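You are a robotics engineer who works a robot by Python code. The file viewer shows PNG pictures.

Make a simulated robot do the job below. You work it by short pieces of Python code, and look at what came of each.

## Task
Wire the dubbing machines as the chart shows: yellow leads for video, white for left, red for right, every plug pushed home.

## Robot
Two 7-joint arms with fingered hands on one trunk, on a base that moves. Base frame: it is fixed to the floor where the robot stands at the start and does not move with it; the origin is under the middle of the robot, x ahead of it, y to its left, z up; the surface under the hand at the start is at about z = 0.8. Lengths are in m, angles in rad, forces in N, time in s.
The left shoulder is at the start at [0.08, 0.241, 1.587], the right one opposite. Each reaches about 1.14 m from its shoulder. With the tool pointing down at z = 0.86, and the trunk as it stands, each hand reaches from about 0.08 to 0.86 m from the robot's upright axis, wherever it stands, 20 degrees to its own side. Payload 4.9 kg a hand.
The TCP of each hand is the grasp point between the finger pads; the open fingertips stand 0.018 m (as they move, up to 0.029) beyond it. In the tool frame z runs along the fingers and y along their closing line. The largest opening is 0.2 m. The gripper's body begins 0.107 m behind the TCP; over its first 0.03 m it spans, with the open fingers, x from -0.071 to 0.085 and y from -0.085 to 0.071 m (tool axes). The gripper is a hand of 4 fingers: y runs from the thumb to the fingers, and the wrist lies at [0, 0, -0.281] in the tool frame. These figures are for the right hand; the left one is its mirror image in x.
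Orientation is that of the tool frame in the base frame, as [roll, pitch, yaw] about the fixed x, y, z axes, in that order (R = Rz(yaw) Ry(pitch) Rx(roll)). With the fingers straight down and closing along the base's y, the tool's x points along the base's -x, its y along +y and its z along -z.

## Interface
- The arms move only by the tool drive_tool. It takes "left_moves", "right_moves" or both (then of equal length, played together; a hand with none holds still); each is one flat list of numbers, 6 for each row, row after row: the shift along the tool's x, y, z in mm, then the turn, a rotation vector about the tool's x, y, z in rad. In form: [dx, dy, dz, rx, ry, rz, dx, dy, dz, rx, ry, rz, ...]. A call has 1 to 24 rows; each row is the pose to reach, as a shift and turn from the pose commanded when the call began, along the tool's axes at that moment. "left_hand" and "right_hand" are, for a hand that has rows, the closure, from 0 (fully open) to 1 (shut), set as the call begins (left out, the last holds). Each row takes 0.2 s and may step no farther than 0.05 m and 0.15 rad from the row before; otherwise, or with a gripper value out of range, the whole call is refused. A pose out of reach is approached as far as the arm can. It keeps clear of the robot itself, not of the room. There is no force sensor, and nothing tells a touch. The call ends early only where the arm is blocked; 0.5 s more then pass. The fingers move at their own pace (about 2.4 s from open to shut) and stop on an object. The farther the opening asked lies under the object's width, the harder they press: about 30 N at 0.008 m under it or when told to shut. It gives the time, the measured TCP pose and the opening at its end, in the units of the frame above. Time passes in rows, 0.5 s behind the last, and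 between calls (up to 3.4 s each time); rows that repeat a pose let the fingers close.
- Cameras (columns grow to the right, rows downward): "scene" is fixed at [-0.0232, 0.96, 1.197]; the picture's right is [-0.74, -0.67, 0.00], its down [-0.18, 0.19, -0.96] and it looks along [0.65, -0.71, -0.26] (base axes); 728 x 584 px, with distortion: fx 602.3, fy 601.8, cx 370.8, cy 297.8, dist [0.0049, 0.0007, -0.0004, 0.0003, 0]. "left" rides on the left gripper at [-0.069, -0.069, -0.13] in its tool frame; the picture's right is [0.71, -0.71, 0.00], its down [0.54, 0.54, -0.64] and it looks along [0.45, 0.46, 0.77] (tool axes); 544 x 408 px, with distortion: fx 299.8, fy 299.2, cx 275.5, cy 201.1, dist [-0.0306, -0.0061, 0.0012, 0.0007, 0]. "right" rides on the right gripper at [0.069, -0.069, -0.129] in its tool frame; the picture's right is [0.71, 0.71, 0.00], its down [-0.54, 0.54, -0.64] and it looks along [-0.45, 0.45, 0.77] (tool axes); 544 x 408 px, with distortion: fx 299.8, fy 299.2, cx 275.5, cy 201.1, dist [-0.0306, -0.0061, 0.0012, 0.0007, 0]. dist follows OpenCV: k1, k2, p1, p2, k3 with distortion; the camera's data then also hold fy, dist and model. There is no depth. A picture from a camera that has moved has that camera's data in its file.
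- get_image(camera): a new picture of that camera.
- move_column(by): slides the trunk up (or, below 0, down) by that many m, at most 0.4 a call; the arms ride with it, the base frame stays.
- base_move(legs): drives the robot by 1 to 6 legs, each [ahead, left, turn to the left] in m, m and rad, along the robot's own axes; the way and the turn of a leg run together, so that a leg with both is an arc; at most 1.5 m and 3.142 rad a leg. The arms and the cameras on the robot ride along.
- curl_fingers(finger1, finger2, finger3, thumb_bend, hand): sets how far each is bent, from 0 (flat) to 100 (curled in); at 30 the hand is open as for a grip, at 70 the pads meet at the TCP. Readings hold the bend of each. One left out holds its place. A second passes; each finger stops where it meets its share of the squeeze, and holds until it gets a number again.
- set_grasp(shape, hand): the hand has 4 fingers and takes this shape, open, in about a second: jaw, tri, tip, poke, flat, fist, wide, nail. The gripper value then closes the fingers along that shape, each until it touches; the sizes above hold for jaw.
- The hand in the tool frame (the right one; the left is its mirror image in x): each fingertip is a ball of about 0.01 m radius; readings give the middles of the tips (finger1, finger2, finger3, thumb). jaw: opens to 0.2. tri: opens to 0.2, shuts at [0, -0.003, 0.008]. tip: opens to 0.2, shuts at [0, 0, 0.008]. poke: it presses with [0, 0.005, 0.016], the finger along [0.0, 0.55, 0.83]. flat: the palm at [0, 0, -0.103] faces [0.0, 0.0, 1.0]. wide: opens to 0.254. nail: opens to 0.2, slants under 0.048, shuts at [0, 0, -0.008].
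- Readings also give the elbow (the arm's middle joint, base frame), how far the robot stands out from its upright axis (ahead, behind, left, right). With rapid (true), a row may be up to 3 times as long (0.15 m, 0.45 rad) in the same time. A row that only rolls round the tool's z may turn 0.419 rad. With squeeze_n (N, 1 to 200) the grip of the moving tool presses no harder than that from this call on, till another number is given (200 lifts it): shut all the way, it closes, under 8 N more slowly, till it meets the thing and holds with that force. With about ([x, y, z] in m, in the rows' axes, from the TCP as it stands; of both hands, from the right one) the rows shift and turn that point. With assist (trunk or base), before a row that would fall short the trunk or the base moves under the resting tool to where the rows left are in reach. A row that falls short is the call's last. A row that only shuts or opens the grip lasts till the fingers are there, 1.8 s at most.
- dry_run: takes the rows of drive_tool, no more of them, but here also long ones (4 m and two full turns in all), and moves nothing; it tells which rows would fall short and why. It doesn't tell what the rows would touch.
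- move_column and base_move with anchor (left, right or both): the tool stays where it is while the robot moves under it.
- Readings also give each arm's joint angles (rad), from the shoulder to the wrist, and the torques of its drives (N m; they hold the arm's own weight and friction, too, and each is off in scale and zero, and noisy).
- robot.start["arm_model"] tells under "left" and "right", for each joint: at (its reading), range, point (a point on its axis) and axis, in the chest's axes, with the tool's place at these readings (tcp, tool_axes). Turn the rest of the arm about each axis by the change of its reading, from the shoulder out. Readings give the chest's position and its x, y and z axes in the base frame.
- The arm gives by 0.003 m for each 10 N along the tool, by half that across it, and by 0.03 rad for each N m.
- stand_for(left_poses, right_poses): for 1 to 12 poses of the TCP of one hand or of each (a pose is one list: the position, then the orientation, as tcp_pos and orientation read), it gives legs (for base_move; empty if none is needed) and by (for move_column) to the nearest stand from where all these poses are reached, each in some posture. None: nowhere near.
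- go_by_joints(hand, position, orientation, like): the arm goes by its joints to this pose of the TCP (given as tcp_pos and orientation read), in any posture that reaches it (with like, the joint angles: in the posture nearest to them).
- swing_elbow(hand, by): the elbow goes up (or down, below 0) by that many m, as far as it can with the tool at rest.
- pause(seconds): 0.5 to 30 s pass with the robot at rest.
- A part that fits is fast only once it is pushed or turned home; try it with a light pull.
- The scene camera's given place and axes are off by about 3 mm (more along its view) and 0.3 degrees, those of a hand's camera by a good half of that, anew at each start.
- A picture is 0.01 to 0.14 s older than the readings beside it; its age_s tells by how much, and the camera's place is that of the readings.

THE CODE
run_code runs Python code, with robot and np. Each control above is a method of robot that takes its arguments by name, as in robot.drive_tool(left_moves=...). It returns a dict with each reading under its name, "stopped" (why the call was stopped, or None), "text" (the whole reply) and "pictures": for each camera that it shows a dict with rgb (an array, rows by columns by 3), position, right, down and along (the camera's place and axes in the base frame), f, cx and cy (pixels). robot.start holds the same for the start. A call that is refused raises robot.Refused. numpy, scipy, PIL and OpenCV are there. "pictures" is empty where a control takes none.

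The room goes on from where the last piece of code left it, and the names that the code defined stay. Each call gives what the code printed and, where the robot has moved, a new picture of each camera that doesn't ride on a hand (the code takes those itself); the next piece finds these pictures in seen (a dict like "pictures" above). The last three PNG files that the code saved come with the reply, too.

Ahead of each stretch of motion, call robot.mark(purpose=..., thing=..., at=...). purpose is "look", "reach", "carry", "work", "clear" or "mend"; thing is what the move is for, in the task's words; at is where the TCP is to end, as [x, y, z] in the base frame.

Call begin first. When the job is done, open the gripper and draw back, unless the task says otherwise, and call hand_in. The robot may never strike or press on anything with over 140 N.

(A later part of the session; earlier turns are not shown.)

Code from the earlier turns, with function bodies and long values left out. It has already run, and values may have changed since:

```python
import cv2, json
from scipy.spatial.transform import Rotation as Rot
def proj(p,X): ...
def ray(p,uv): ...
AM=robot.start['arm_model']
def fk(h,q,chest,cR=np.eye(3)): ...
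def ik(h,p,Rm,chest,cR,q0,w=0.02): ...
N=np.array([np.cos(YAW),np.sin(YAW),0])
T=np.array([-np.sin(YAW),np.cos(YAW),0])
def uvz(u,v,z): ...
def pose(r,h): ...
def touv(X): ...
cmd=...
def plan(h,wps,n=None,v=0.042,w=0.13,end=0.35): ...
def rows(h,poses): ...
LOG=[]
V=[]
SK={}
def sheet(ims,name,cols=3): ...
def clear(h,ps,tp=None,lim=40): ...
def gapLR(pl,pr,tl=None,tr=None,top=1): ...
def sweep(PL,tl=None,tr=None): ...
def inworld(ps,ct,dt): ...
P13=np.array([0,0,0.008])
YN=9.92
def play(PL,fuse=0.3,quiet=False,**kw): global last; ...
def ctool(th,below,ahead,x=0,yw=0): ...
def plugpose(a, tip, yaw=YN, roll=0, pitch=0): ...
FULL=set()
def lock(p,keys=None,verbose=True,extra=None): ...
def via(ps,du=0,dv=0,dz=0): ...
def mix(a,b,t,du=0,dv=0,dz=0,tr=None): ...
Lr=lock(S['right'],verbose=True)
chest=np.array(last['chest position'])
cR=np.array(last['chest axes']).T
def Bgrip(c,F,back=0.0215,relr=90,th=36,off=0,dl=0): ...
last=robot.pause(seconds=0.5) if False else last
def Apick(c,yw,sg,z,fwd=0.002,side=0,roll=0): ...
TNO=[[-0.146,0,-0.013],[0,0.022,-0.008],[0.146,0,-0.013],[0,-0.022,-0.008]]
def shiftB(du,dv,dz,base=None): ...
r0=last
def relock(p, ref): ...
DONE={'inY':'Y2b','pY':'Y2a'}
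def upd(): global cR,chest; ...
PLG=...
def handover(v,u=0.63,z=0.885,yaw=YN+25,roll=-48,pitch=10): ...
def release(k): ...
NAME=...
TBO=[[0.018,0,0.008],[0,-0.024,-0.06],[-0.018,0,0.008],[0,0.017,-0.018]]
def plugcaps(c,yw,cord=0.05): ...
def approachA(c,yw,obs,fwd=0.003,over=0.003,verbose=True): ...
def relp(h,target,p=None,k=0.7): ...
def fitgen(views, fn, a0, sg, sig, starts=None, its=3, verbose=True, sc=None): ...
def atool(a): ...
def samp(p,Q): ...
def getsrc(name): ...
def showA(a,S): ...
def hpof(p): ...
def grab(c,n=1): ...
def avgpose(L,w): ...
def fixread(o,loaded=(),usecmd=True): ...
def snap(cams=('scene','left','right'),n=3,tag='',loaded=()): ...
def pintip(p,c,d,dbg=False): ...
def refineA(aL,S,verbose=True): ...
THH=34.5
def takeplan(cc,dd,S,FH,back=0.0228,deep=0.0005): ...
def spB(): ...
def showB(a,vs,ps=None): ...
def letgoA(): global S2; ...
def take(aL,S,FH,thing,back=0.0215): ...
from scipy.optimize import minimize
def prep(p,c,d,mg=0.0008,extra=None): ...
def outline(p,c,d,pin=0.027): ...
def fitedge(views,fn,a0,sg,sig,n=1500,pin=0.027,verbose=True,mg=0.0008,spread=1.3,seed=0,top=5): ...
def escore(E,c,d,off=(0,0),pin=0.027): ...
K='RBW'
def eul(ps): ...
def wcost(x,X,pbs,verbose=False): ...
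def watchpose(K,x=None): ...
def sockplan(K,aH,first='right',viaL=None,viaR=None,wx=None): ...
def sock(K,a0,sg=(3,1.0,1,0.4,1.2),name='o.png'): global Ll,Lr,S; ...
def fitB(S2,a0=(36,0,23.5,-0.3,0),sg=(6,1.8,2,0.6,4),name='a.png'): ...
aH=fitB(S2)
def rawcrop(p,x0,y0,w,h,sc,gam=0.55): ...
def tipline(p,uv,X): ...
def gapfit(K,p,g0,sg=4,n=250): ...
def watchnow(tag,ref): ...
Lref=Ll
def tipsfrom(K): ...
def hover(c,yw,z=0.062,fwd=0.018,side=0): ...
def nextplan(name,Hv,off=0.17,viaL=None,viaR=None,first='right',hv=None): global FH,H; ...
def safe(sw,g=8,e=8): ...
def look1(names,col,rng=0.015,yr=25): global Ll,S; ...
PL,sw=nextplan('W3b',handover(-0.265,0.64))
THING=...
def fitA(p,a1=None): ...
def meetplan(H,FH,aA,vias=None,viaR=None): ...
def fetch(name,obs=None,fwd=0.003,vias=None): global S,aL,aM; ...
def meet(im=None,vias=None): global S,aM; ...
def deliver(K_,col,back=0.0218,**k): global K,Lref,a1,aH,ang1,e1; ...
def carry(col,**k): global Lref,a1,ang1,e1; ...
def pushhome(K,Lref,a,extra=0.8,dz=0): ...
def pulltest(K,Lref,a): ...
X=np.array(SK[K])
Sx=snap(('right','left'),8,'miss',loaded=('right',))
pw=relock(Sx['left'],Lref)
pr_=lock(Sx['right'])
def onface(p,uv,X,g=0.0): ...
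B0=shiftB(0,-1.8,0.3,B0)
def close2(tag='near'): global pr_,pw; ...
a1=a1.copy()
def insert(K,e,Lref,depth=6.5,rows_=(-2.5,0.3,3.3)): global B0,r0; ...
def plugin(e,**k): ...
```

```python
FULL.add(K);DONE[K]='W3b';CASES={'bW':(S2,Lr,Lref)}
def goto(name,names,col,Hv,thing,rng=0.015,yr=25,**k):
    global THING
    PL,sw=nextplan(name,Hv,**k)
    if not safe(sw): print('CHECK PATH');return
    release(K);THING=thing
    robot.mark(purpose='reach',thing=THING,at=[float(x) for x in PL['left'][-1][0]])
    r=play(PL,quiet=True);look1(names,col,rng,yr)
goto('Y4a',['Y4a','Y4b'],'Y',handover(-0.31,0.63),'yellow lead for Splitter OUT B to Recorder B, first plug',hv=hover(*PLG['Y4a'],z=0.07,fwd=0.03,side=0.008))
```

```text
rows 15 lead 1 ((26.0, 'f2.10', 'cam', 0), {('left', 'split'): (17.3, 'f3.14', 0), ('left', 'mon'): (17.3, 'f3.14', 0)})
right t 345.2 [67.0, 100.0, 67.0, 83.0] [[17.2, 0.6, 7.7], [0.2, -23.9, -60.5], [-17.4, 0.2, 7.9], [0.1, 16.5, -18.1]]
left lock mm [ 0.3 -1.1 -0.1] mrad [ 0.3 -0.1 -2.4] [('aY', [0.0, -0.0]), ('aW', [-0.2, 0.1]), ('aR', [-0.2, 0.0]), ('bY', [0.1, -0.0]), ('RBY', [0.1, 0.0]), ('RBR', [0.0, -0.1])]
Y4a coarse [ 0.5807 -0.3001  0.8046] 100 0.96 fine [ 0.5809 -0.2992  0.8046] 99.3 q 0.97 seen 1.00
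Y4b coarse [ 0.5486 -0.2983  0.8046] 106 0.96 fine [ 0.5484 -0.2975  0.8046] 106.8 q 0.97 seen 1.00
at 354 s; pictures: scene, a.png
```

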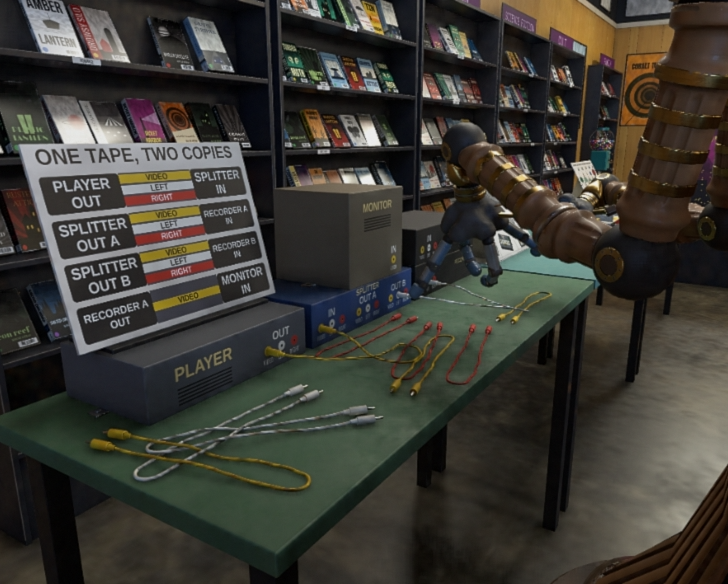

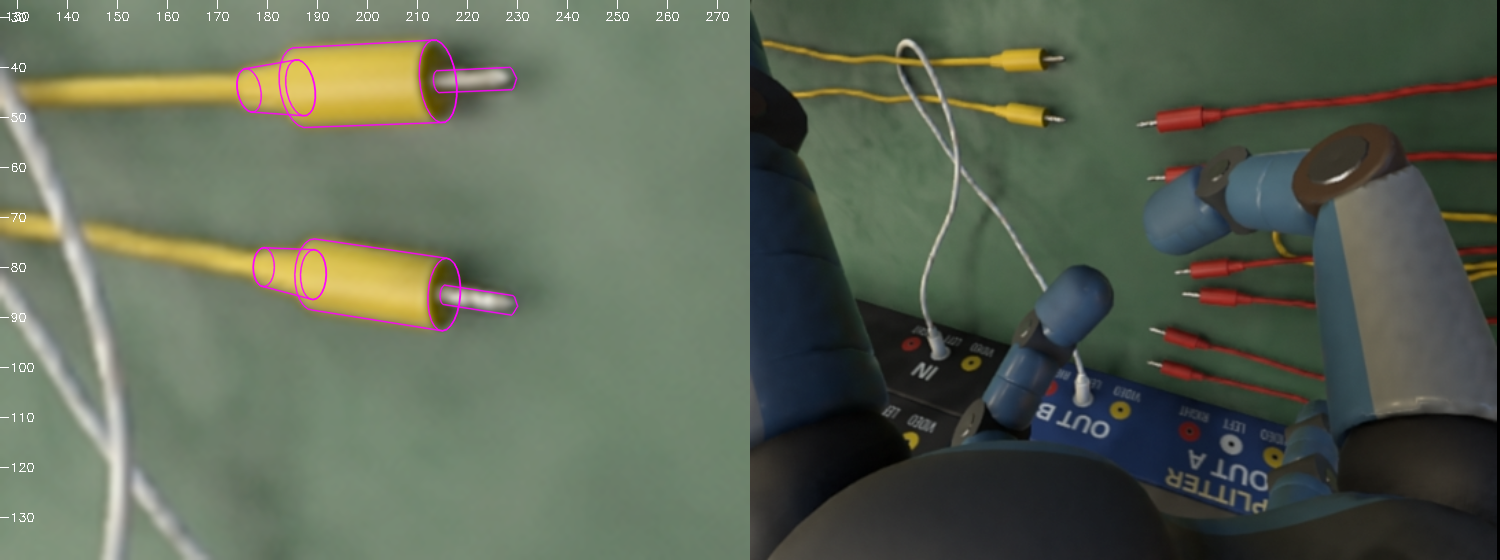

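```python
print(last['text']);print(eul(cmd['left']),eul(pose(last,'left')),touv(cmd['left'][0]),touv(pose(last,'left')[0]),LOG[-2:])
```

```text
clock: 354.4
left_tcp_pos: [0.6145, -0.091, 0.918]
left_orientation: [2.95, 0.264, 0.971]
left_width: 0.026
left_shape: nail
left_bend: [0.0, 71.0, 0.0, 60.0]
left_fingertips: [[-0.1466, 0.0002, -0.0128], [-0.0001, 0.022, -0.0079], [0.1434, -0.0001, -0.0118], [-0.0007, -0.0231, -0.0078]]
left_joint angles: [-0.757, 0.129, 0.227, 1.909, -2.855, 1.897, 3.019]
left_joint torques: [-0.69, 19.45, -1.05, 10.95, 0.72, -0.19, 0.06]
left_elbow: [0.2431, 0.1282, 1.0377]
left hand out of reach, approached as far as the arm can: row 10 (row 10: joint 5, 7 at its end (1 is at the shoulder); short by 0.015 m and 0.157 rad)
right_tcp_pos: [0.628, -0.3679, 0.9528]
right_orientation: [2.266, -0.885, 2.389]
right_width: 0.0206
right_shape: fingers
right_bend: [67.0, 100.0, 67.0, 84.0]
right_fingertips: [[0.0172, 0.0006, 0.0077], [0.0002, -0.0239, -0.0605], [-0.0174, 0.0002, 0.0079], [0.0001, 0.0165, -0.0181]]
right_joint angles: [-0.799, -0.161, 1.604, 1.747, 1.353, -2.016, -0.557]
right_joint torques: [-0.97, -4.09, 2.8, 11.06, 1.71, 0.03, 0.1]
right_elbow: [0.239, -0.3855, 1.0331]
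left joints allow a turn about the tool's z of: [6.109, 0.0]
right joints allow a turn about the tool's z of: [3.491, -2.443]
trunk travel left (down, up): [-0.494, 0.346]
robot x, y, heading: [0.1231, -0.0813, 0.194]
stands out: [0.598, 0.3, 0.349, 0.68]
chest position: [0.1264, -0.082, 1.4753]
chest axes: [[0.9824, 0.1866, -0.0023], [-0.1866, 0.9824, 0.0016], [0.0025, -0.0011, 1.0]]
[84. -2. -5.] [ 56. -11. -15.] [ 0.5796 -0.2484  0.8834] [ 0.5896 -0.1955  0.918 ] [('right', 354.4, array([-0.0005,  0.0016,  0.0001]), array([-0.0048, -0.0001, -0.0057])), ('left', 354.4, array([0.0011, 0.0768, 0.0494]), array([-0.3084, -0.1197, -0.6556]))]
at 354 s; pictures: none, as the robot has not moved
```

```python
upd();cmd['right']=avgpose([pose(last,'right'),PL['right'][-1] if False else cmd['right']],[1,1])
q0=np.array(last['left_joint angles']);hv=hover(*PLG['Y4a'],z=0.075,fwd=0.02,side=0.004)
def jsweep(q0,q1,n=30):
    P_=[fk('left',q0+(q1-q0)*t,chest,cR)[:2] for t in np.linspace(0,1,n)];sw=sweep({'left':P_},TNO,TBO)
    X_=np.array([p[0] for p in P_]);return sw,np.round(touv(X_[n//2]),2),round(X_[:,2].min(),3),round(max(np.linalg.norm(x-(X_[0]+(X_[-1]-X_[0])*np.clip((x-X_[0])@(X_[-1]-X_[0])/np.linalg.norm(X_[-1]-X_[0])**2,0,1))) for x in X_),2)
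for qq in([-0.85,0.3,0.05,1.4,0,-1.7,0.75],[-0.5,0.5,-0.6,1.5,0.4,-1.7,0.9],[-0.2,0.7,-1.1,1.5,0.7,-1.6,1.0]):
    q1,ep,er=ik('left',*hv,chest,cR,np.array(qq));print(np.round(q1,2),round(ep*1e3,1),jsweep(q0,q1))
for i in range(-12,0): print(LOG[i][0],round(LOG[i][1],1),end=' | ')
for p in V[-40:]:
    if p['cam']=='left': print(p['tag'],np.round(p['read']['left_joint angles'],2),np.round(p['read']['right_joint angles'],2))
```

```text
[-0.86  0.3   0.05  1.59 -0.01 -1.9   0.79] 0.0 (((40.2, 'f1.13', 'f3.14', 29), {('left', 'mon'): (-12.0, 'f3.9', 19)}), array([ 0.81, -0.34,  1.27]), np.float64(0.874), np.float64(0.45))
[-0.37  0.35 -0.6   1.59  0.21 -1.88  0.98] 0.0 (((40.2, 'f1.13', 'f3.14', 29), {('left', 'mon'): (-12.0, 'f3.9', 19)}), array([ 0.79, -0.38,  1.29]), np.float64(0.874), np.float64(0.46))
[-0.02  0.54 -1.17  1.59  0.51 -1.79  1.22] 0.0 (((39.2, 'f1.13', 'f3.14', 28), {('left', 'rec'): (19.7, 'f3.14', 22)}), array([ 0.74, -0.44,  1.34]), np.float64(0.874), np.float64(0.52))
right 330.0 | right 331.1 | left 333.8 | right 337.2 | left 337.2 | right 338.4 | right 339.0 | right 339.9 | right 341.5 | right 343.2 | right 354.4 | left 354.4 | meet [ 0.77  0.56 -1.89  1.82  0.44 -0.78 -0.01] [-0.12 -0.19  0.67  1.77  1.3  -1.71 -0.58]
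meet [ 0.77  0.56 -1.89  1.82  0.44 -0.78 -0.01] [-0.12 -0.19  0.67  1.77  1.3  -1.71 -0.58]
meet [ 0.77  0.56 -1.89  1.82  0.44 -0.78 -0.01] [-0.12 -0.19  0.67  1.77  1.3  -1.71 -0.58]
both [ 0.77  0.56 -1.89  1.82  0.44 -0.78 -0.01] [-0.15 -0.22  0.58  1.77  1.27 -1.58 -0.53]
taken [ 0.89  0.62 -1.97  1.93  0.47 -0.82 -0.  ] [-0.15 -0.22  0.58  1.77  1.27 -1.58 -0.53]
pre [ 0.31  0.99 -1.66  1.4   1.66 -1.1  -0.81] [-0.24 -0.14  0.39  1.88  0.15 -1.11 -0.15]
pre [ 0.31  0.99 -1.66  1.4   1.66 -1.1  -0.81] [-0.24 -0.14  0.39  1.88  0.15 -1.11 -0.15]
pre [ 0.31  0.99 -1.66  1.4   1.66 -1.1  -0.81] [-0.24 -0.14  0.39  1.88  0.15 -1.11 -0.15]
in [ 0.31  0.99 -1.66  1.4   1.66 -1.1  -0.8 ] [-0.24 -0.11  0.39  1.86  0.14 -1.11 -0.15]
push [ 0.31  0.99 -1.66  1.4   1.66 -1.1  -0.81] [-0.24 -0.07  0.4   1.83  0.13 -1.12 -0.16]
push [ 0.31  0.99 -1.66  1.4   1.66 -1.1  -0.81] [-0.24 -0.06  0.4   1.83  0.12 -1.13 -0.16]
pull [ 0.31  0.99 -1.66  1.4   1.66 -1.1  -0.8 ] [-0.24 -0.09  0.39  1.84  0.13 -1.1  -0.16]
hover [ 0.02  1.13 -1.77  1.3   1.18 -1.28  0.83] [-0.35 -0.11  1.13  1.81  1.31 -2.   -0.54]
down [-0.04  1.06 -1.78  1.18  1.15 -1.2   0.78] [-0.35 -0.11  1.13  1.81  1.31 -2.   -0.54]
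lift [-0.02  1.09 -1.79  1.23  1.16 -1.23  0.8 ] [-0.35 -0.11  1.13  1.81  1.31 -2.   -0.54]
meet [ 0.52  1.01 -2.16  1.87  0.08 -0.66  0.83] [-0.41 -0.24  0.81  1.78  1.34 -1.6  -0.53]
taken [ 0.61  1.08 -2.2   1.98  0.09 -0.68  0.84] [-0.43 -0.23  0.75  1.75  1.32 -1.53 -0.55]
pre [ 0.23  1.65 -2.56  1.57 -0.1   0.57  1.45] [-0.56 -0.1   0.36  1.88 -0.07 -1.16  0.19]
in [ 0.22  1.65 -2.56  1.56 -0.1   0.57  1.45] [-0.55 -0.07  0.36  1.85 -0.08 -1.17  0.18]
miss [ 0.22  1.65 -2.56  1.56 -0.1   0.57  1.45] [-0.55 -0.07  0.36  1.85 -0.08 -1.17  0.18]
near [ 0.22  1.65 -2.56  1.56 -0.1   0.57  1.45] [-0.55 -0.08  0.36  1.86 -0.08 -1.17  0.18]
in [ 0.22  1.65 -2.56  1.56 -0.1   0.57  1.45] [-0.55 -0.07  0.36  1.85 -0.07 -1.17  0.17]
push [ 0.22  1.64 -2.56  1.56 -0.1   0.58  1.45] [-0.54 -0.03  0.37  1.82 -0.07 -1.18  0.14]
pull [ 0.22  1.65 -2.56  1.57 -0.1   0.57  1.45] [-0.54 -0.07  0.36  1.84 -0.08 -1.16  0.17]
hover [-0.76  0.13  0.23  1.91 -2.86  1.9   3.02] [-0.8  -0.16  1.6   1.75  1.35 -2.02 -0.56]
at 354 s; pictures: none, as the robot has not moved
```

```python
def seg(qa,qb,n=14):
    P_=[fk('left',qa+(qb-qa)*t,chest,cR) for t in np.linspace(0,1,n)];X_=np.array([p[0] for p in P_]);D=X_[-1]-X_[0];t=np.clip((X_-X_[0])@D/(D@D+1e-9),0,1)
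    dev=np.linalg.norm(X_-X_[0]-t[:,None]*D,axis=1).max();sink=min(X_[0,2],X_[-1,2])-X_[:,2].min();cl=1e9;g_=1e9
    for p in P_:
        cl=min([cl]+[v[0] for v in clear('left',p[:2],TNO,1e9).values()]);g_=min(g_,gapLR(p[:2],cmd['right'],TNO,TBO)[0][0])
    return dev,sink,cl,g_,np.linalg.norm(np.diff(X_,axis=0),axis=1).sum(),min(p[2][3][2] for p in P_)
q3_=ik('left',*hv,chest,cR,np.array([-0.3,0.45,-0.8,1.55,0.35,-1.8,1.0]))[0];print(np.round(q3_,2))
rg=np.array(AM['left']['range'])
def cst(qm):
    pen=0;L=0
    for a_,b_ in((q0,qm),(qm,q3_)):
        dev,sink,cl,g_,l_,_=seg(a_,b_,9);L+=l_+0.05*np.abs(b_-a_)[:4].sum();pen+=max(0,dev-0.16)*30+max(0,sink-0.03)*30+max(0,55-cl)*0.03+max(0,38-g_)*0.03
    return L+pen+10*np.maximum(0,np.abs(qm-rg.mean(1))-(rg[:,1]-rg[:,0])/2+0.1).sum()
rs=np.random.RandomState(1);res=[]
for st in([0.2,1.3,-2.2,1.6,-1.3,0,2.0],[0.5,0.8,-1.6,1.7,-1.3,0,2.0],[0.3,0.0,-0.3,1.3,-1.3,0,2.0],[0.9,0.3,-1.0,1.7,-1.3,0,2.0]):
    r_=minimize(cst,np.array(st,float),method='Nelder-Mead',options=dict(maxfev=260,initial_simplex=np.vstack([st,np.array(st)+np.eye(7)*0.3])));res.append((r_.fun,r_.x))
    print(round(r_.fun,2),np.round(r_.x,2),np.round(touv(fk('left',r_.x,chest,cR)[0]),2),np.round(seg(q0,r_.x),2),np.round(seg(r_.x,q3_),2))
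```

```text
[-0.23  0.39 -0.79  1.59  0.29 -1.86  1.04]
1.18 [-0.32  0.12 -0.74  1.9  -0.91 -0.72  2.74] [ 0.69 -0.39  1.16] [ 0.16  0.   86.4  73.    0.7   1.04] [ 0.08  0.   55.1  40.2   0.38  1.04]
3.53 [ 0.54  0.67 -1.49  1.69 -1.32  0.27  2.06] [ 0.76 -0.36  1.17] [ 0.14  0.   49.9  93.4   0.56  1.04] [  0.16   0.   -13.    40.2    0.68   1.07]
1.09 [-1.34 -0.11  0.53  1.87 -1.46  0.33  2.27] [ 0.6  -0.39  1.13] [ 0.1   0.   81.3  54.2   0.39  1.03] [ 0.15  0.   54.7  36.    0.49  1.03]
0.98 [-0.73 -0.54 -0.18  2.19 -1.87 -0.3   1.21] [ 0.53 -0.2   1.11] [ 0.15  0.   85.8  95.1   0.4   1.03] [ 0.09  0.01 53.8  36.5   0.38  1.03]
at 354 s; pictures: none, as the robot has not moved
```

```python
def byjoints(h,ps,like):
    global last
    last=robot.go_by_joints(hand=h,position=[float(x) for x in ps[0]],orientation=[float(x) for x in Rot.from_matrix(ps[1]).as_euler('xyz')],like=[float(x) for x in like]);cmd[h]=(np.array(ps[0]),ps[1])
    print(h,'t %.1f'%last['clock'],last['stopped'],'err',np.round(touv(pose(last,h)[0]-ps[0])*1e3,1),np.round(last[h+'_joint angles'],2))
qm=res[3][1];pm=fk('left',qm,chest,cR)[:2]
robot.mark(purpose='mend',thing='left wrist, flipped against its limits',at=[float(x) for x in hv[0]])
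byjoints('left',pm,qm)
if np.abs(np.array(last['left_joint angles'])-qm).max()<0.25: byjoints('left',hv,q3_)
print(touv(pose(last,'right')[0]-cmd['right'][0])*1e3)
```

```text
Traceback (most recent call last):
  File "code233", line 7, in <module>
    byjoints('left',pm,qm)
    ~~~~~~~~^^^^^^^^^^^^^^
  File "code233", line 3, in byjoints
    last=robot.go_by_joints(hand=h,position=[float(x) for x in ps[0]],orientation=[float(x) for x in Rot.from_matrix(ps[1]).as_euler('xyz')],like=[float(x) for x in like]);cmd[h]=(np.array(ps[0]),ps[1])
Refused: it found no way there; nothing moved
at 354 s; pictures: scene
```

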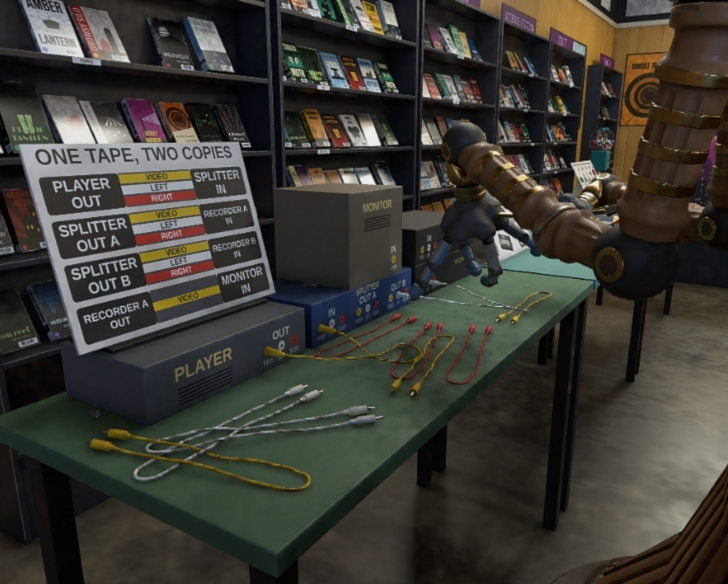

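```python
done_=False
for i in(2,0):
    qm=res[i][1];pm=fk('left',qm,chest,cR)[:2]
    try: byjoints('left',pm,qm);done_=True;break
    except robot.Refused as e: print(i,e)
if done_:
    q0=np.array(last['left_joint angles']);print(np.round(seg(q0,q3_),2))
```

```text
2 it found no way there; nothing moved
left t 360.6 None err [-0.5  0.1 -0. ] [-0.35  0.12 -0.71  1.91 -0.92 -0.72  2.73]
[ 0.08  0.   56.3  40.2   0.38  1.04]
at 361 s; pictures: scene
```

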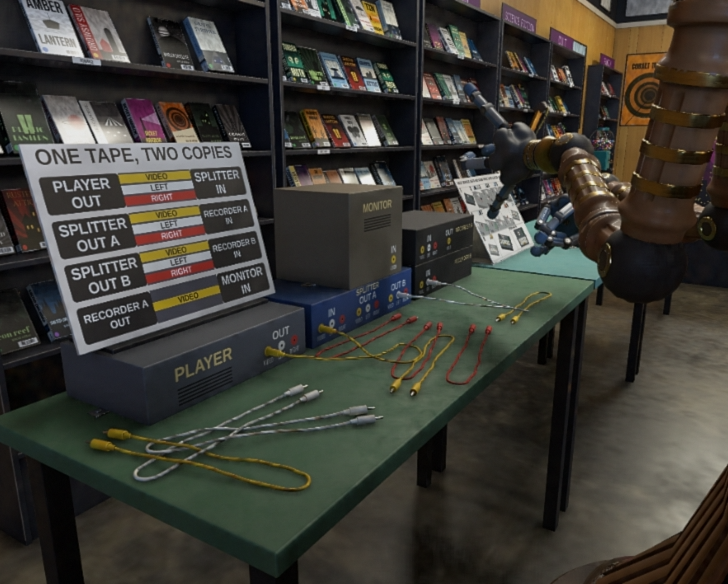

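```python
def play(PL,fuse=0.3,quiet=False,**kw):
    global last
    n=len(next(iter(PL.values())));nc=int(np.ceil(n/24));sz=int(np.ceil(n/nc))
    for a in range(0,n,sz):
        r=robot.drive_tool(**{h+'_moves':rows(h,PL[h][a:a+sz]) for h in PL},**kw);last=r
        for h in PL: cmd[h]=PL[h][min(a+sz,n)-1]
        short=[l for l in r['text'].split('\n') if 'out of reach' in l]
        if r['stopped'] or short:
            for h in PL: cmd[h]=pose(r,h)
            raise RuntimeError('STOPPED %s %s'%(r['stopped'],short))
    for h in PL:
        p,Rm=pose(r,h);e=p-cmd[h][0];er=Rot.from_matrix(Rm@cmd[h][1].T).as_rotvec();LOG.append((h,r['clock'],e,er));q=r[h+'_joint angles']
        if not quiet: print(h,'t %.1f'%r['clock'],'pinch uvz',touv(p+Rm@P13),'err mm',np.round(touv(e)*1000,1),'q',np.round(q,2))
        elif q[5]>-0.55 or abs(q[4])>2.2 or abs(q[6])>2.85 or abs(q[2])>2.2: print('POSTURE',h,np.round(q,2))
        if fuse: cmd[h]=(cmd[h][0]+fuse*e,Rot.from_rotvec(fuse*er).as_matrix()@cmd[h][1])
    return r
def reach(PL):
    n=len(next(iter(PL.values())));k=np.unique(np.linspace(0,n-1,min(n,24)).round().astype(int));t=robot.dry_run(**{h+'_moves':rows(h,[PL[h][i] for i in k]) for h in PL})['text']
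    if not t.startswith('every row is in reach'): print(t[:600]);return False
    return True
def planboth(WL,WR,first,tl,tr,gap=22,leads=range(0,14),v=0.048,w=0.14,end=0.35):
    P={'left':plan('left',WL,v=v,w=w,end=end),'right':plan('right',WR,v=v,w=w,end=end)};o='left' if first=='right' else 'right';bst=None
    g0=min(gapLR(cmd['left'],cmd['right'],tl,tr)[0][0],gapLR(WL[-1],WR[-1],tl,tr)[0][0],gap+1)-1
    for ld in leads:
        n=max(len(P[first]),ld+len(P[o]));Wo=WL if o=='left' else WR
        PL={first:P[first]+[P[first][-1]]*(n-len(P[first])),o:[cmd[o]]*ld+plan(o,Wo,n-ld,v=v,w=w,end=end)}
        sw=sweep(PL,tl,tr)
        if bst is None or sw[0][0]>bst[1][0][0]: bst=(PL,sw,ld)
        if sw[0][0]>=g0: break
    print('rows',len(bst[0]['left']),'lead',bst[2],bst[1])
    if not reach(bst[0]): return bst[0],((-99,),{})
    return bst[0],bst[1]
def recmd():
    for h in cmd: cmd[h]=pose(last,h)
    upd();print(last['robot x, y, heading'],np.round(touv(chest),3),last['stopped'])
def stepto(u,v,hd=YN,**k):
    global last
    x,y,th=last['robot x, y, heading'];t=uvz(u,v,0);dx,dy=t[0]-x,t[1]-y
    last=robot.base_move(legs=[[float(dx*np.cos(th)+dy*np.sin(th)),float(-dx*np.sin(th)+dy*np.cos(th)),float(np.radians(hd)-th)]],**k);recmd()
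print(touv(np.r_[last['robot x, y, heading'][:2],0]))
for dz in(0,0.06,0.12):
    ch=chest+uvz(-0.01,-0.2,dz)
    f_=lambda h,ps,q:np.round(ik(h,*ps,ch,cR,np.array(q,float))[0],2)
    print(dz,f_('left',Apick(*PLG['Y4b'],1,0.06),[-0.5,0,0,1.7,0,-1.8,0.5]),f_('left',Apick(*PLG['R2a'],1,0.002),[-0.5,0.3,0,1.5,0,-1.8,-2.3]),f_('left',watchpose('RAR'),[-0.5,0.3,0,1.5,0.7,-1.8,-1.5]),f_('right',plugpose(aH,np.array(SK['aY'])+0.02*N),[-0.7,0.4,0,1.2,-0.5,-1.2,1]))
```

```text
[ 0.1073 -0.1012  0.    ]
0 [-0.54  0.01 -0.04  1.93  0.   -1.94  0.68] [-0.3   0.18  0.1   1.58 -0.02 -1.76 -2.7 ] [ 0.34  0.46 -0.73  1.66  1.1  -1.99 -0.95] [-0.74  0.42 -0.05  1.22 -0.42 -1.2   0.83]
0.06 [-0.53 -0.02 -0.04  1.81  0.   -1.79  0.68] [-0.3   0.18  0.1   1.44 -0.02 -1.62 -2.7 ] [ 0.19  0.37 -0.51  1.57  0.93 -1.99 -1.12] [-0.74  0.43 -0.05  1.05 -0.45 -1.06  0.91]
0.12 [-0.53 -0.02 -0.04  1.67  0.   -1.65  0.68] [-0.29  0.19  0.1   1.27 -0.02 -1.47 -2.7 ] [-0.16  0.31 -0.05  1.45  0.71 -1.99 -1.32] [-0.75  0.49 -0.06  0.81 -0.51 -0.9   1.01]
at 361 s; pictures: none, as the robot has not moved
```

```python
robot.mark(purpose='reach',thing=THING,at=[float(x) for x in hv[0]])
stepto(0.10,-0.30,YN)
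last=robot.move_column(by=0.09);recmd()
print({h:touv(cmd[h][0]) for h in cmd},last['left_joint angles'],last['right_joint angles'])
H,FH=handover(-0.31,0.63);waitB=Bgrip(H,FH,relr=100,th=THH,off=0.17)
q0=np.array(last['left_joint angles']);q3_=ik('left',*hv,chest,cR,np.array([-0.5,0,-0.05,1.75,0,-1.7,0.6]))[0];print(np.round(q3_,2),np.round(seg(q0,q3_),2))
PL,sw=planboth([mix(cmd['left'],via(hv,dz=0.1),0.6,du=-0.03,tr=0.75),hv],[waitB],'left',TNO,TBO)
```

```text
[0.1467, -0.28, 0.167] [ 0.099 -0.302  1.475] None
[0.1466, -0.2798, 0.167] [ 0.099 -0.302  1.563] None
{'left': array([ 0.6771, -0.5996,  1.2488]), 'right': array([ 0.5356, -0.6817,  1.0417])} [-0.358, 0.115, -0.698, 1.909, -0.913, -0.721, 2.728] [-0.796, -0.157, 1.602, 1.749, 1.358, -2.018, -0.559]
[-0.47  0.01 -0.02  1.75  0.   -1.76  0.49] [ 0.1   0.   68.2  99.5   0.56  1.12]
rows 17 lead 6 ((22.0, 'f1.14', 'f1.14', 14), {})
at 365 s; pictures: scene
```

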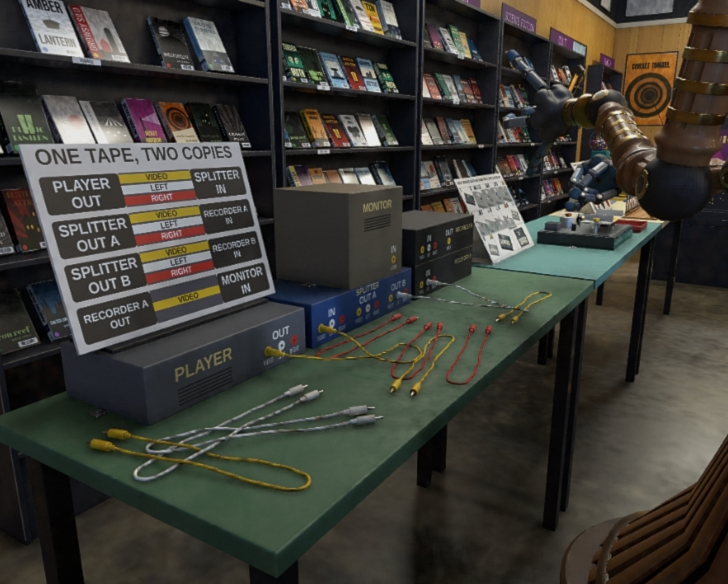

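```python
hv=hover(*PLG['Y4a'],z=0.072,fwd=0.03,side=0.008);q3_=ik('left',*hv,chest,cR,np.array([-0.4,0,-0.15,1.75,0,-1.7,0.6]))[0]
byjoints('left',hv,q3_);look1(['Y4a','Y4b'],'Y')
print(approachA(*PLG['Y4a'],plugcaps(*PLG['Y4b']))[1],approachA(*PLG['Y4b'],plugcaps(*PLG['Y4a']))[1])
```

```text
left t 369.6 None err [-0.8 -0.1  1.1] [-0.13 -0.02 -0.35  1.78 -0.01 -1.76  0.47]
no sockets
Y4a coarse [ 0.5799 -0.2972  0.8046] 98 0.97 fine [ 0.5798 -0.2977  0.8046] 99.5 q 0.99 seen 1.00
Y4b coarse [ 0.5472 -0.2956  0.8046] 106 0.96 fine [ 0.5472 -0.296   0.8046] 106.7 q 0.98 seen 1.00
sweep from -5 (h 7.5) to -25
sweep from 5 (h 7.5) to 24
-0.024999999999999994 0.02400000000000005
at 370 s; pictures: scene, a.png
```

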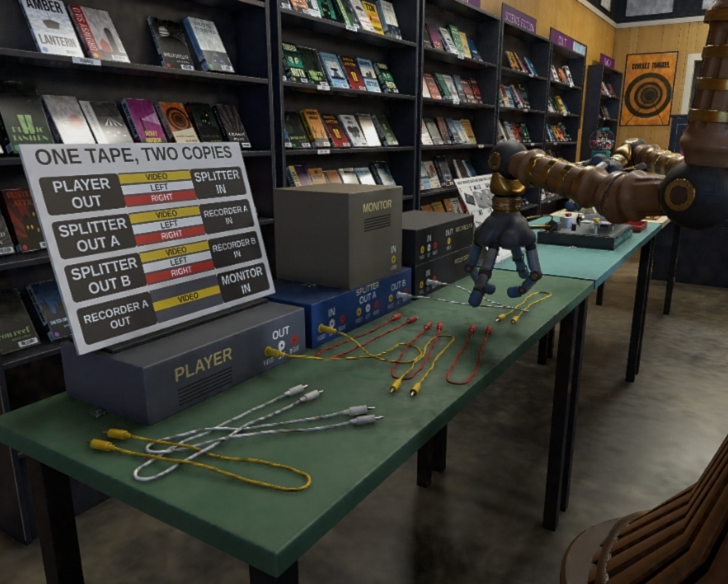

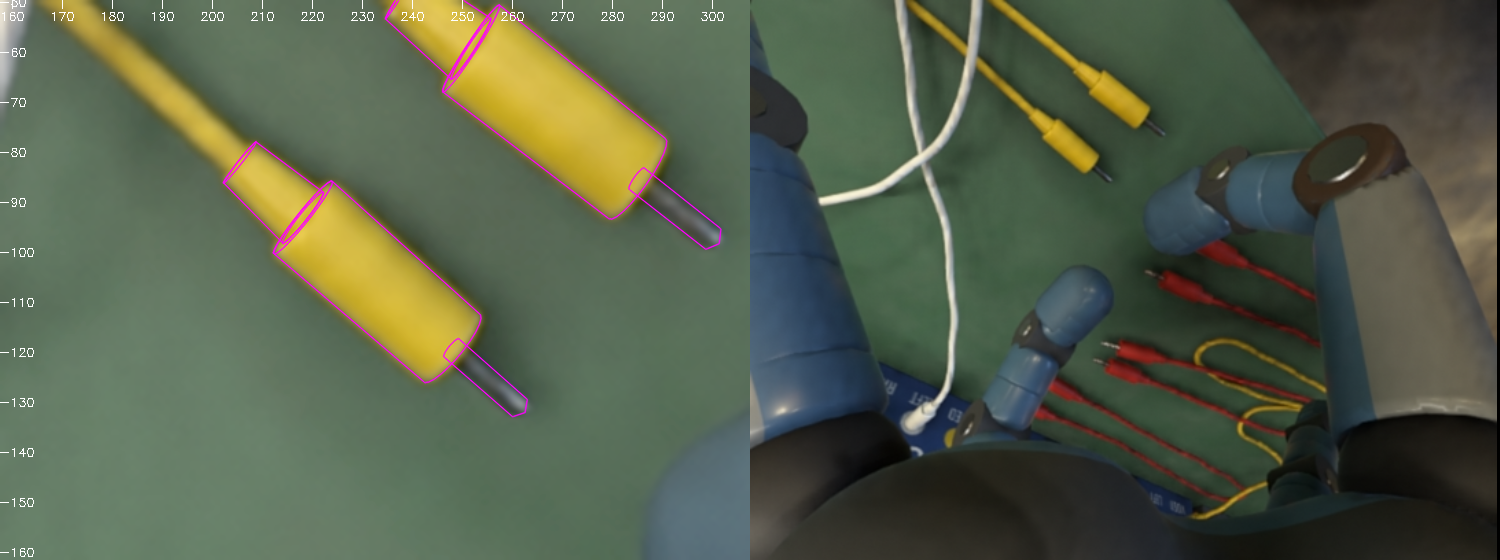

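```python
H,FH=handover(-0.26,0.63)
ok=fetch('Y4a',plugcaps(*PLG['Y4b']),fwd=0.004)
```

```text
sweep from -5 (h 7.5) to -25
end clear {'table': (-5.6, 'f2.14')}
left t 371.7 pinch uvz [ 0.6075 -0.2946  0.7969] err mm [ 2.3 -0.8  5.8] q [-0.15  0.09 -0.36  1.5   0.04 -1.59  0.52]
tip heights mm f2 13.8 th 16.1
spacing 24.0 t 374.5 [16.0, 74.0, 19.0, 63.0] [[-129.5, -0.7, 1.7], [0.9, 11.7, -10.6], [124.4, -0.1, 3.4], [0.0, -12.3, -9.5]]
edge fit [-6.9 -1.6 -1.8 -0.5 -1.6] scores [97] off [] alts [95, 95, 94]
rows 14 lead 0 ((28.1, 'f2.11', 'f1.14', 13), {('left', 'table'): (24.1, 'f3.14', 0)})
t 378.6 [17.0, 74.0, 19.0, 63.0] [[-129.5, -0.7, 1.7], [0.9, 11.7, -10.6], [124.4, -0.1, 3.4], [0.0, -12.3, -9.5]]
edge fit [-7.1 -1.5 -1.8 -0.1 -2.3] scores [100] off [] alts [100, 99, 99]
at 379 s; pictures: scene, a.png, b.png
```

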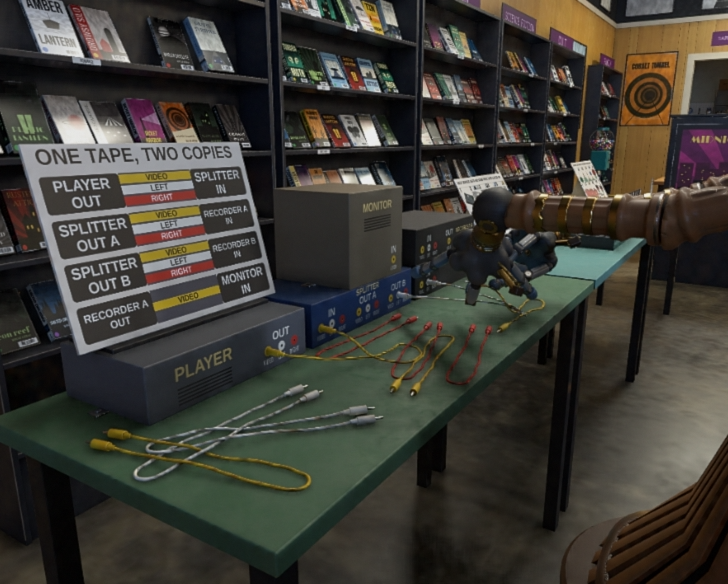

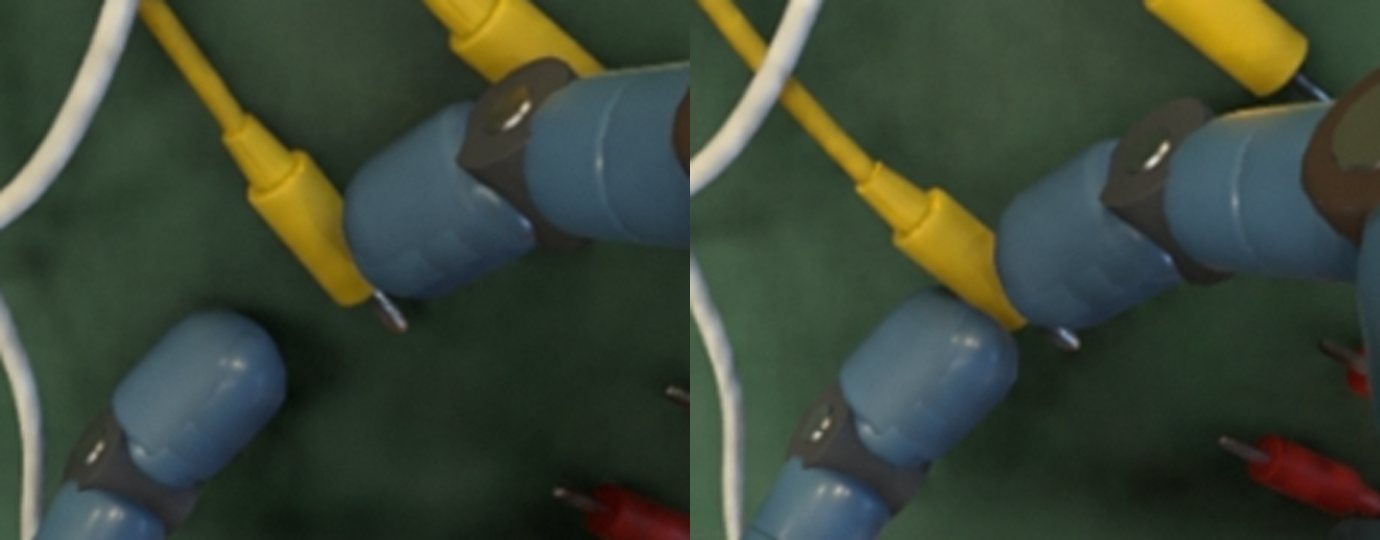

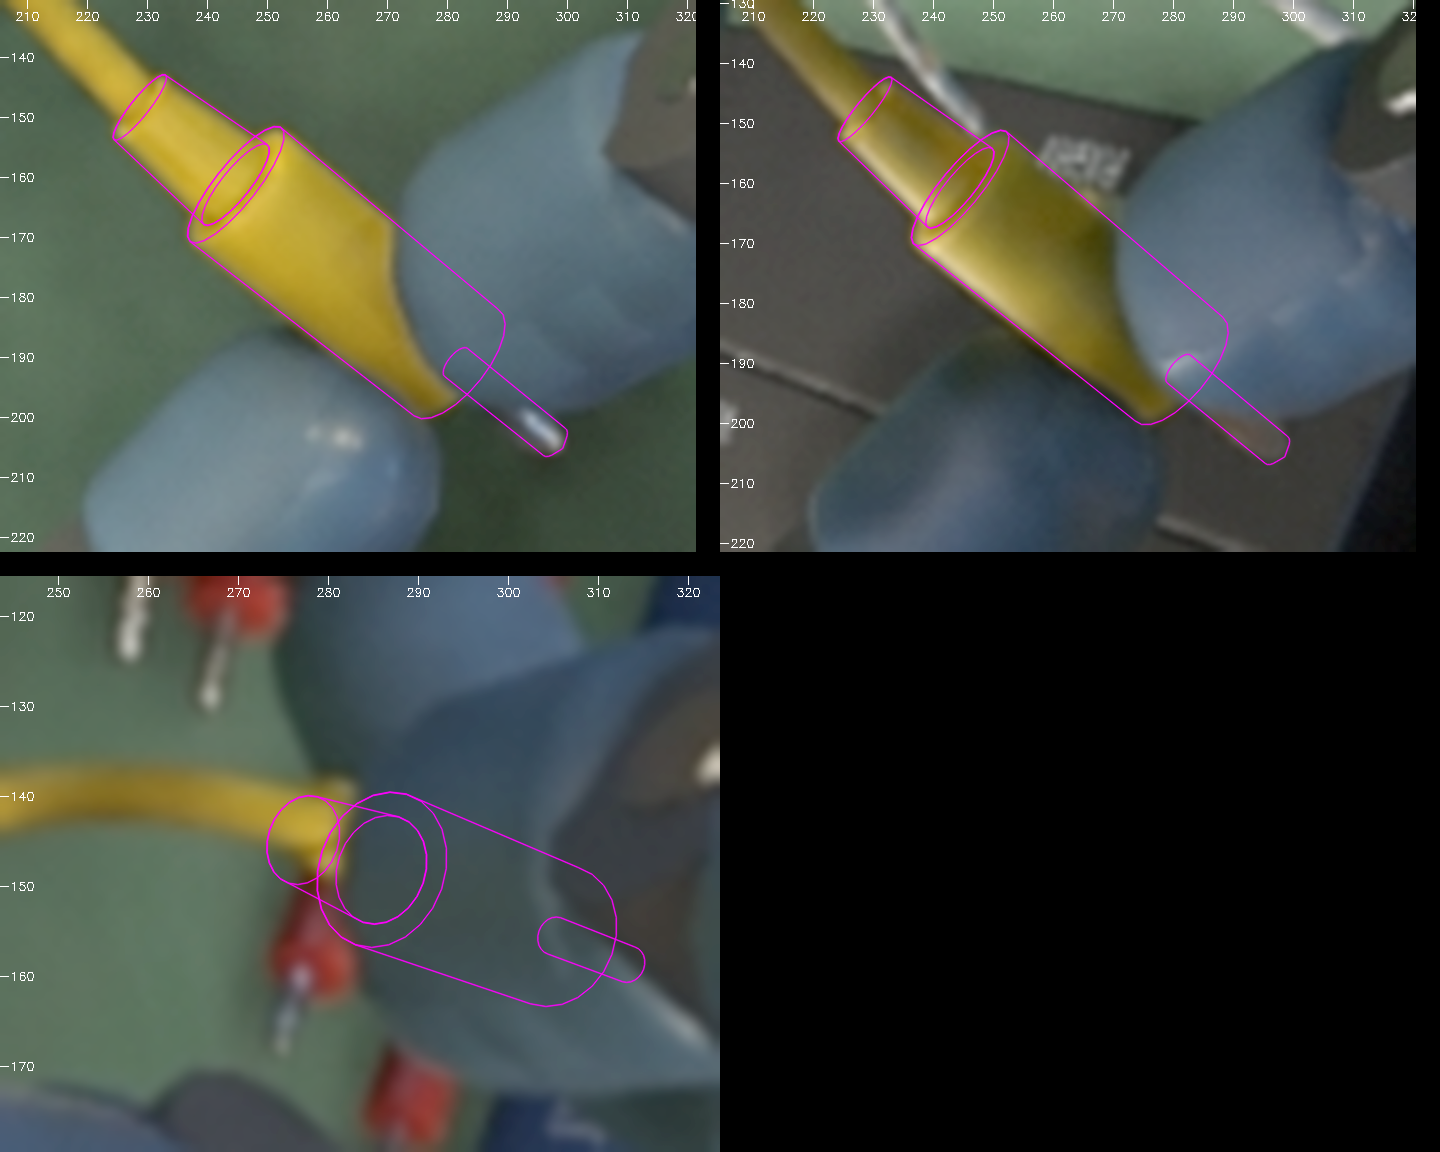

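```python
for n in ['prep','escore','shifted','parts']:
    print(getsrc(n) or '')
print(CASES.keys())
S2c,Lrc,Lrefc=CASES['bW']
sheet([rawcrop(S2c['right'],220,130,110,90,8),rawcrop(Lrc,220,130,110,90,8)],'o.png',2)
```

```text
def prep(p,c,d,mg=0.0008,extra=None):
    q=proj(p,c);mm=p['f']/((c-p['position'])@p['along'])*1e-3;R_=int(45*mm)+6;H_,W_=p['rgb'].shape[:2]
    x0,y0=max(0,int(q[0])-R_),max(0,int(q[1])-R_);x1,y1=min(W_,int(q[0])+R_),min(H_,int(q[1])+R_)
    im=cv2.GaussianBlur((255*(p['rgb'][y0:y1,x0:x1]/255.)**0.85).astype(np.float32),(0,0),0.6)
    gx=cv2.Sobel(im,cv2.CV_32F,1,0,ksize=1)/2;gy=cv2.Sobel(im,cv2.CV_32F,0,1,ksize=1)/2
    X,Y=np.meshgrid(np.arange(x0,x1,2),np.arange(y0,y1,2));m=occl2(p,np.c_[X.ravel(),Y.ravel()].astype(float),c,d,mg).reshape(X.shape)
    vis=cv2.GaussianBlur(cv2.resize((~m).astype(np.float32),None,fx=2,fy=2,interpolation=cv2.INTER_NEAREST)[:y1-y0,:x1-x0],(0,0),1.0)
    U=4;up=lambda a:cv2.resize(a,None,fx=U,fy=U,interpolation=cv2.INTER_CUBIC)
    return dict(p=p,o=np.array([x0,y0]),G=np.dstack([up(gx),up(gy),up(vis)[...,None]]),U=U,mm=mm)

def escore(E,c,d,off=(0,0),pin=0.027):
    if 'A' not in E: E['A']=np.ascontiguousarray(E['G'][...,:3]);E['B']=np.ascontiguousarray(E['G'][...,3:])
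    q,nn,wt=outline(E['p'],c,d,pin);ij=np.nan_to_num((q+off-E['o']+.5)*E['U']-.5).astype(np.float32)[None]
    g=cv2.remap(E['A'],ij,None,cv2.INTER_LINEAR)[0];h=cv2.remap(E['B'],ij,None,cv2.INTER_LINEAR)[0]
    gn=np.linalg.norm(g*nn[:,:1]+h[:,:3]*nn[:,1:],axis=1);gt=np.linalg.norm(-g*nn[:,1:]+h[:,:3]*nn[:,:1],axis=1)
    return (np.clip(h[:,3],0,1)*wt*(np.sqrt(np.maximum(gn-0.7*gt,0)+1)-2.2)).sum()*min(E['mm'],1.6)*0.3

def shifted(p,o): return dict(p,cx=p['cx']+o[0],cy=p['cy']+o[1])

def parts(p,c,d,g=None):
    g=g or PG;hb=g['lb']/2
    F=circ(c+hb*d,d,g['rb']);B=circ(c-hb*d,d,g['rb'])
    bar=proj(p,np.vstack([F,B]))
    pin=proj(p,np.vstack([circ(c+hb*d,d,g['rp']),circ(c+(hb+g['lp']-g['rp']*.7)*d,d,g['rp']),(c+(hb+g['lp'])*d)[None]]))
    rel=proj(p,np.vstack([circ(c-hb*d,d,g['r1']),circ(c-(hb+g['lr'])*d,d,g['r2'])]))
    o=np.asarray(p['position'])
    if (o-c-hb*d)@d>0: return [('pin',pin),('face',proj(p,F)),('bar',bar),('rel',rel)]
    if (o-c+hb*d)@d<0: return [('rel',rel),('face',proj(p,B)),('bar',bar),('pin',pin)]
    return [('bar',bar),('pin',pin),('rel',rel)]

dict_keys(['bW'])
at 379 s; pictures: o.png
```

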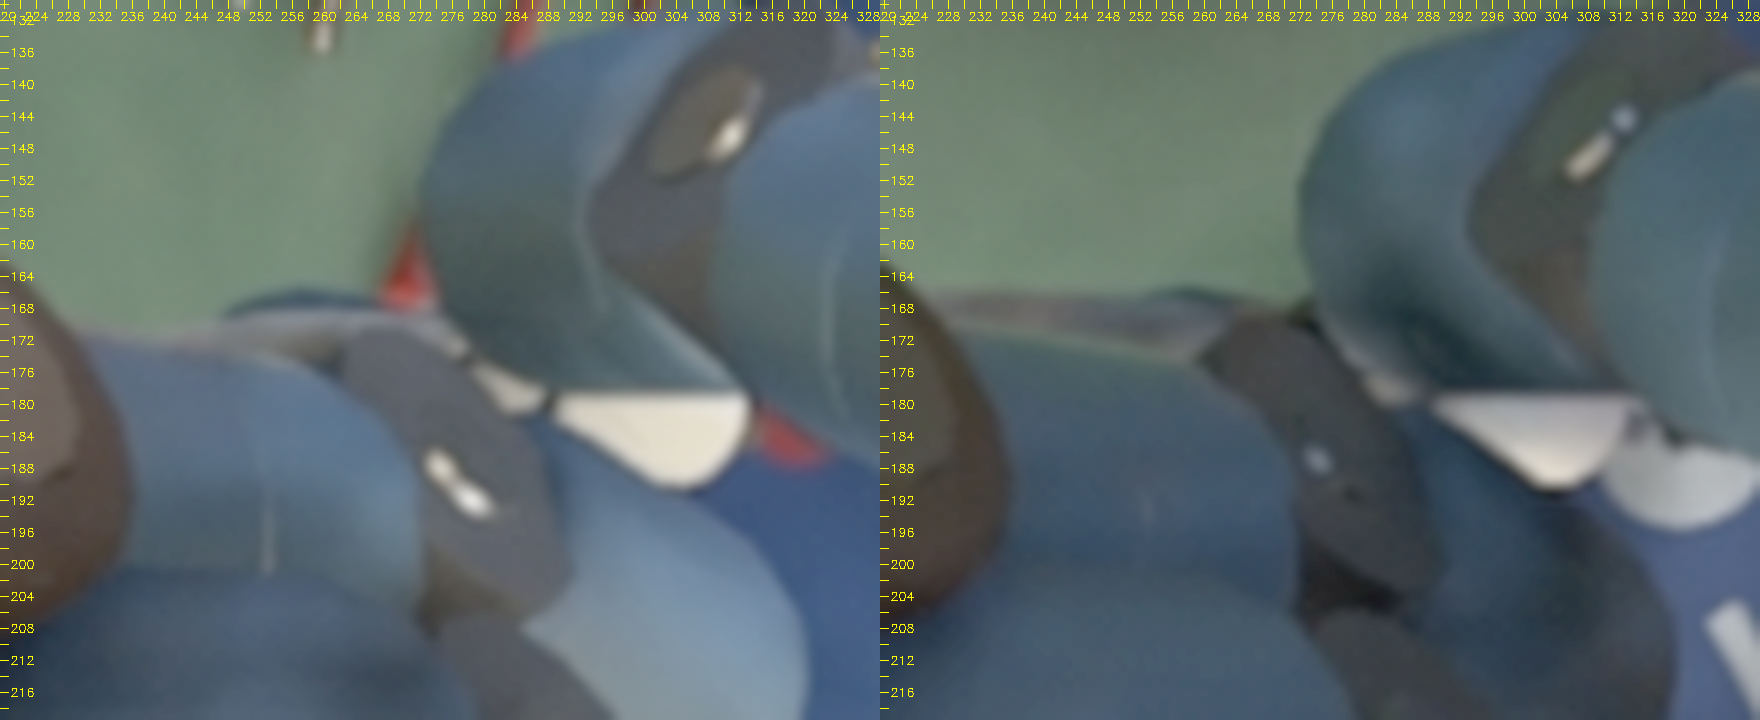

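```python
_prep0=prep
OWNMASK=True
def ownvis(x,y):
    # visible window of the right camera between fingers 1 and 3 (pixels)
    top=np.interp(x,[270,288,313,318,330,345],[176,181.0,181.0,184.5,188.5,190])
    low=np.interp(x,[286,290,304,311,318,321],[176,180.5,191.5,194.5,206,216])
    return (y>top)&(y<low)
def prep(p,c,d,mg=0.0008,extra=None):
    E=_prep0(p,c,d,mg,extra)
    if OWNMASK and p['cam']=='right' and mg<0:
        h,w=E['G'].shape[:2];U=E['U']
        X,Y=np.meshgrid(E['o'][0]+(np.arange(w)+.5)/U-.5,E['o'][1]+(np.arange(h)+.5)/U-.5)
        E['G'][...,6]=cv2.GaussianBlur(ownvis(X,Y).astype(np.float32),(0,0),2.0)
    return E
def socktest(Lr,Ll,K,a0,sg,mg=(-0.0025,0.0008)):
    X=np.array(SK[K]);pr=Lr['hp']['right']
    a,vs=fitedge([Lr,Ll],lambda a:inworld(pr,*ctool(*a)),a0,sg,[0,0.0006],n=700,mg=list(mg))
    c_,d_=inworld(pr,*ctool(*a));tip=c_+0.027*d_
    o=np.array([vs[1]['cx']-Ll['cx'],vs[1]['cy']-Ll['cy']]);dep=(tip-Ll['position'])@Ll['along'];sh=0.7*(o[0]*Ll['right']+o[1]*Ll['down'])*dep/Ll['f']
    e=touv(tip+sh-X)*1e3;ang=np.array([np.degrees(np.arctan2(d_@T,d_@N)),np.degrees(np.arcsin(d_[2]))])
    print('pin tip - socket',np.round(e,1),'(shift',np.round(touv(sh)*1e3,1),') yaw, pitch',np.round(ang,1))
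    return a,vs,(c_,d_)
import inspect
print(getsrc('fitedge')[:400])
```

```text
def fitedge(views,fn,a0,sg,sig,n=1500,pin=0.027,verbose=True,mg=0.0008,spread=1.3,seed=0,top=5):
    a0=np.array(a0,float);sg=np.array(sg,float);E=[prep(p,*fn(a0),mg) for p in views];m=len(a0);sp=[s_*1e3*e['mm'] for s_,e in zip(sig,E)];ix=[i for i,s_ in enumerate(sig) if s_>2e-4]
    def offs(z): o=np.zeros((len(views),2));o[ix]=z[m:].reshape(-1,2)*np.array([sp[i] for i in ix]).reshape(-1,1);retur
at 379 s; pictures: none, as the robot has not moved
```

```python
ims=[]
for OWNMASK in (False,True):
    print('mask',OWNMASK)
    ps=pose(S2c['right']['read'],'right')
    a,vs=fitedge([S2c['right'],S2c['left']],lambda a:inworld(ps,*ctool(*a)),(36,0,23.5,-0.3,0),(6,1.8,2,0.6,4),[0,0.0007],mg=[-0.0025,0.0008],n=1000,top=4)
    ims+=showB(a,vs)
    a_,vs_,cd=socktest(Lrc,Lrefc,'bW',a,(2.2,0.6,0.6,0.35,0.9))
sheet(ims,'a.png',2)
```

```text
mask False
edge fit [35.7  1.5 21.   0.8 -2.6] scores [36, 75] off [[-1.6, 1.2]] alts [106, 105, 104, 88]
edge fit [36.2  1.2 20.6  1.1 -3.3] scores [26, 34] off [[-0.8, -0.2]] alts [58, 57, 57, 57, 56]
pin tip - socket [-6.5 -3.2  0.1] (shift [-0.5 -0.2  0.3] ) yaw, pitch [-0.6 -0.7]
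mask True
edge fit [37.8 -0.1 20.4 -0.9  0.2] scores [31, 73] off [[-0.5, 1.6]] alts [102, 98, 91, 88]
edge fit [37.9  0.  20.  -0.9 -0.1] scores [24, 33] off [[-0.3, -0.3]] alts [57, 56, 56, 56, 56]
pin tip - socket [-6.9 -2.4 -0.4] (shift [-0.4 -0.  -0. ] ) yaw, pitch [ 2.6 -2.3]
at 379 s; pictures: a.png
```

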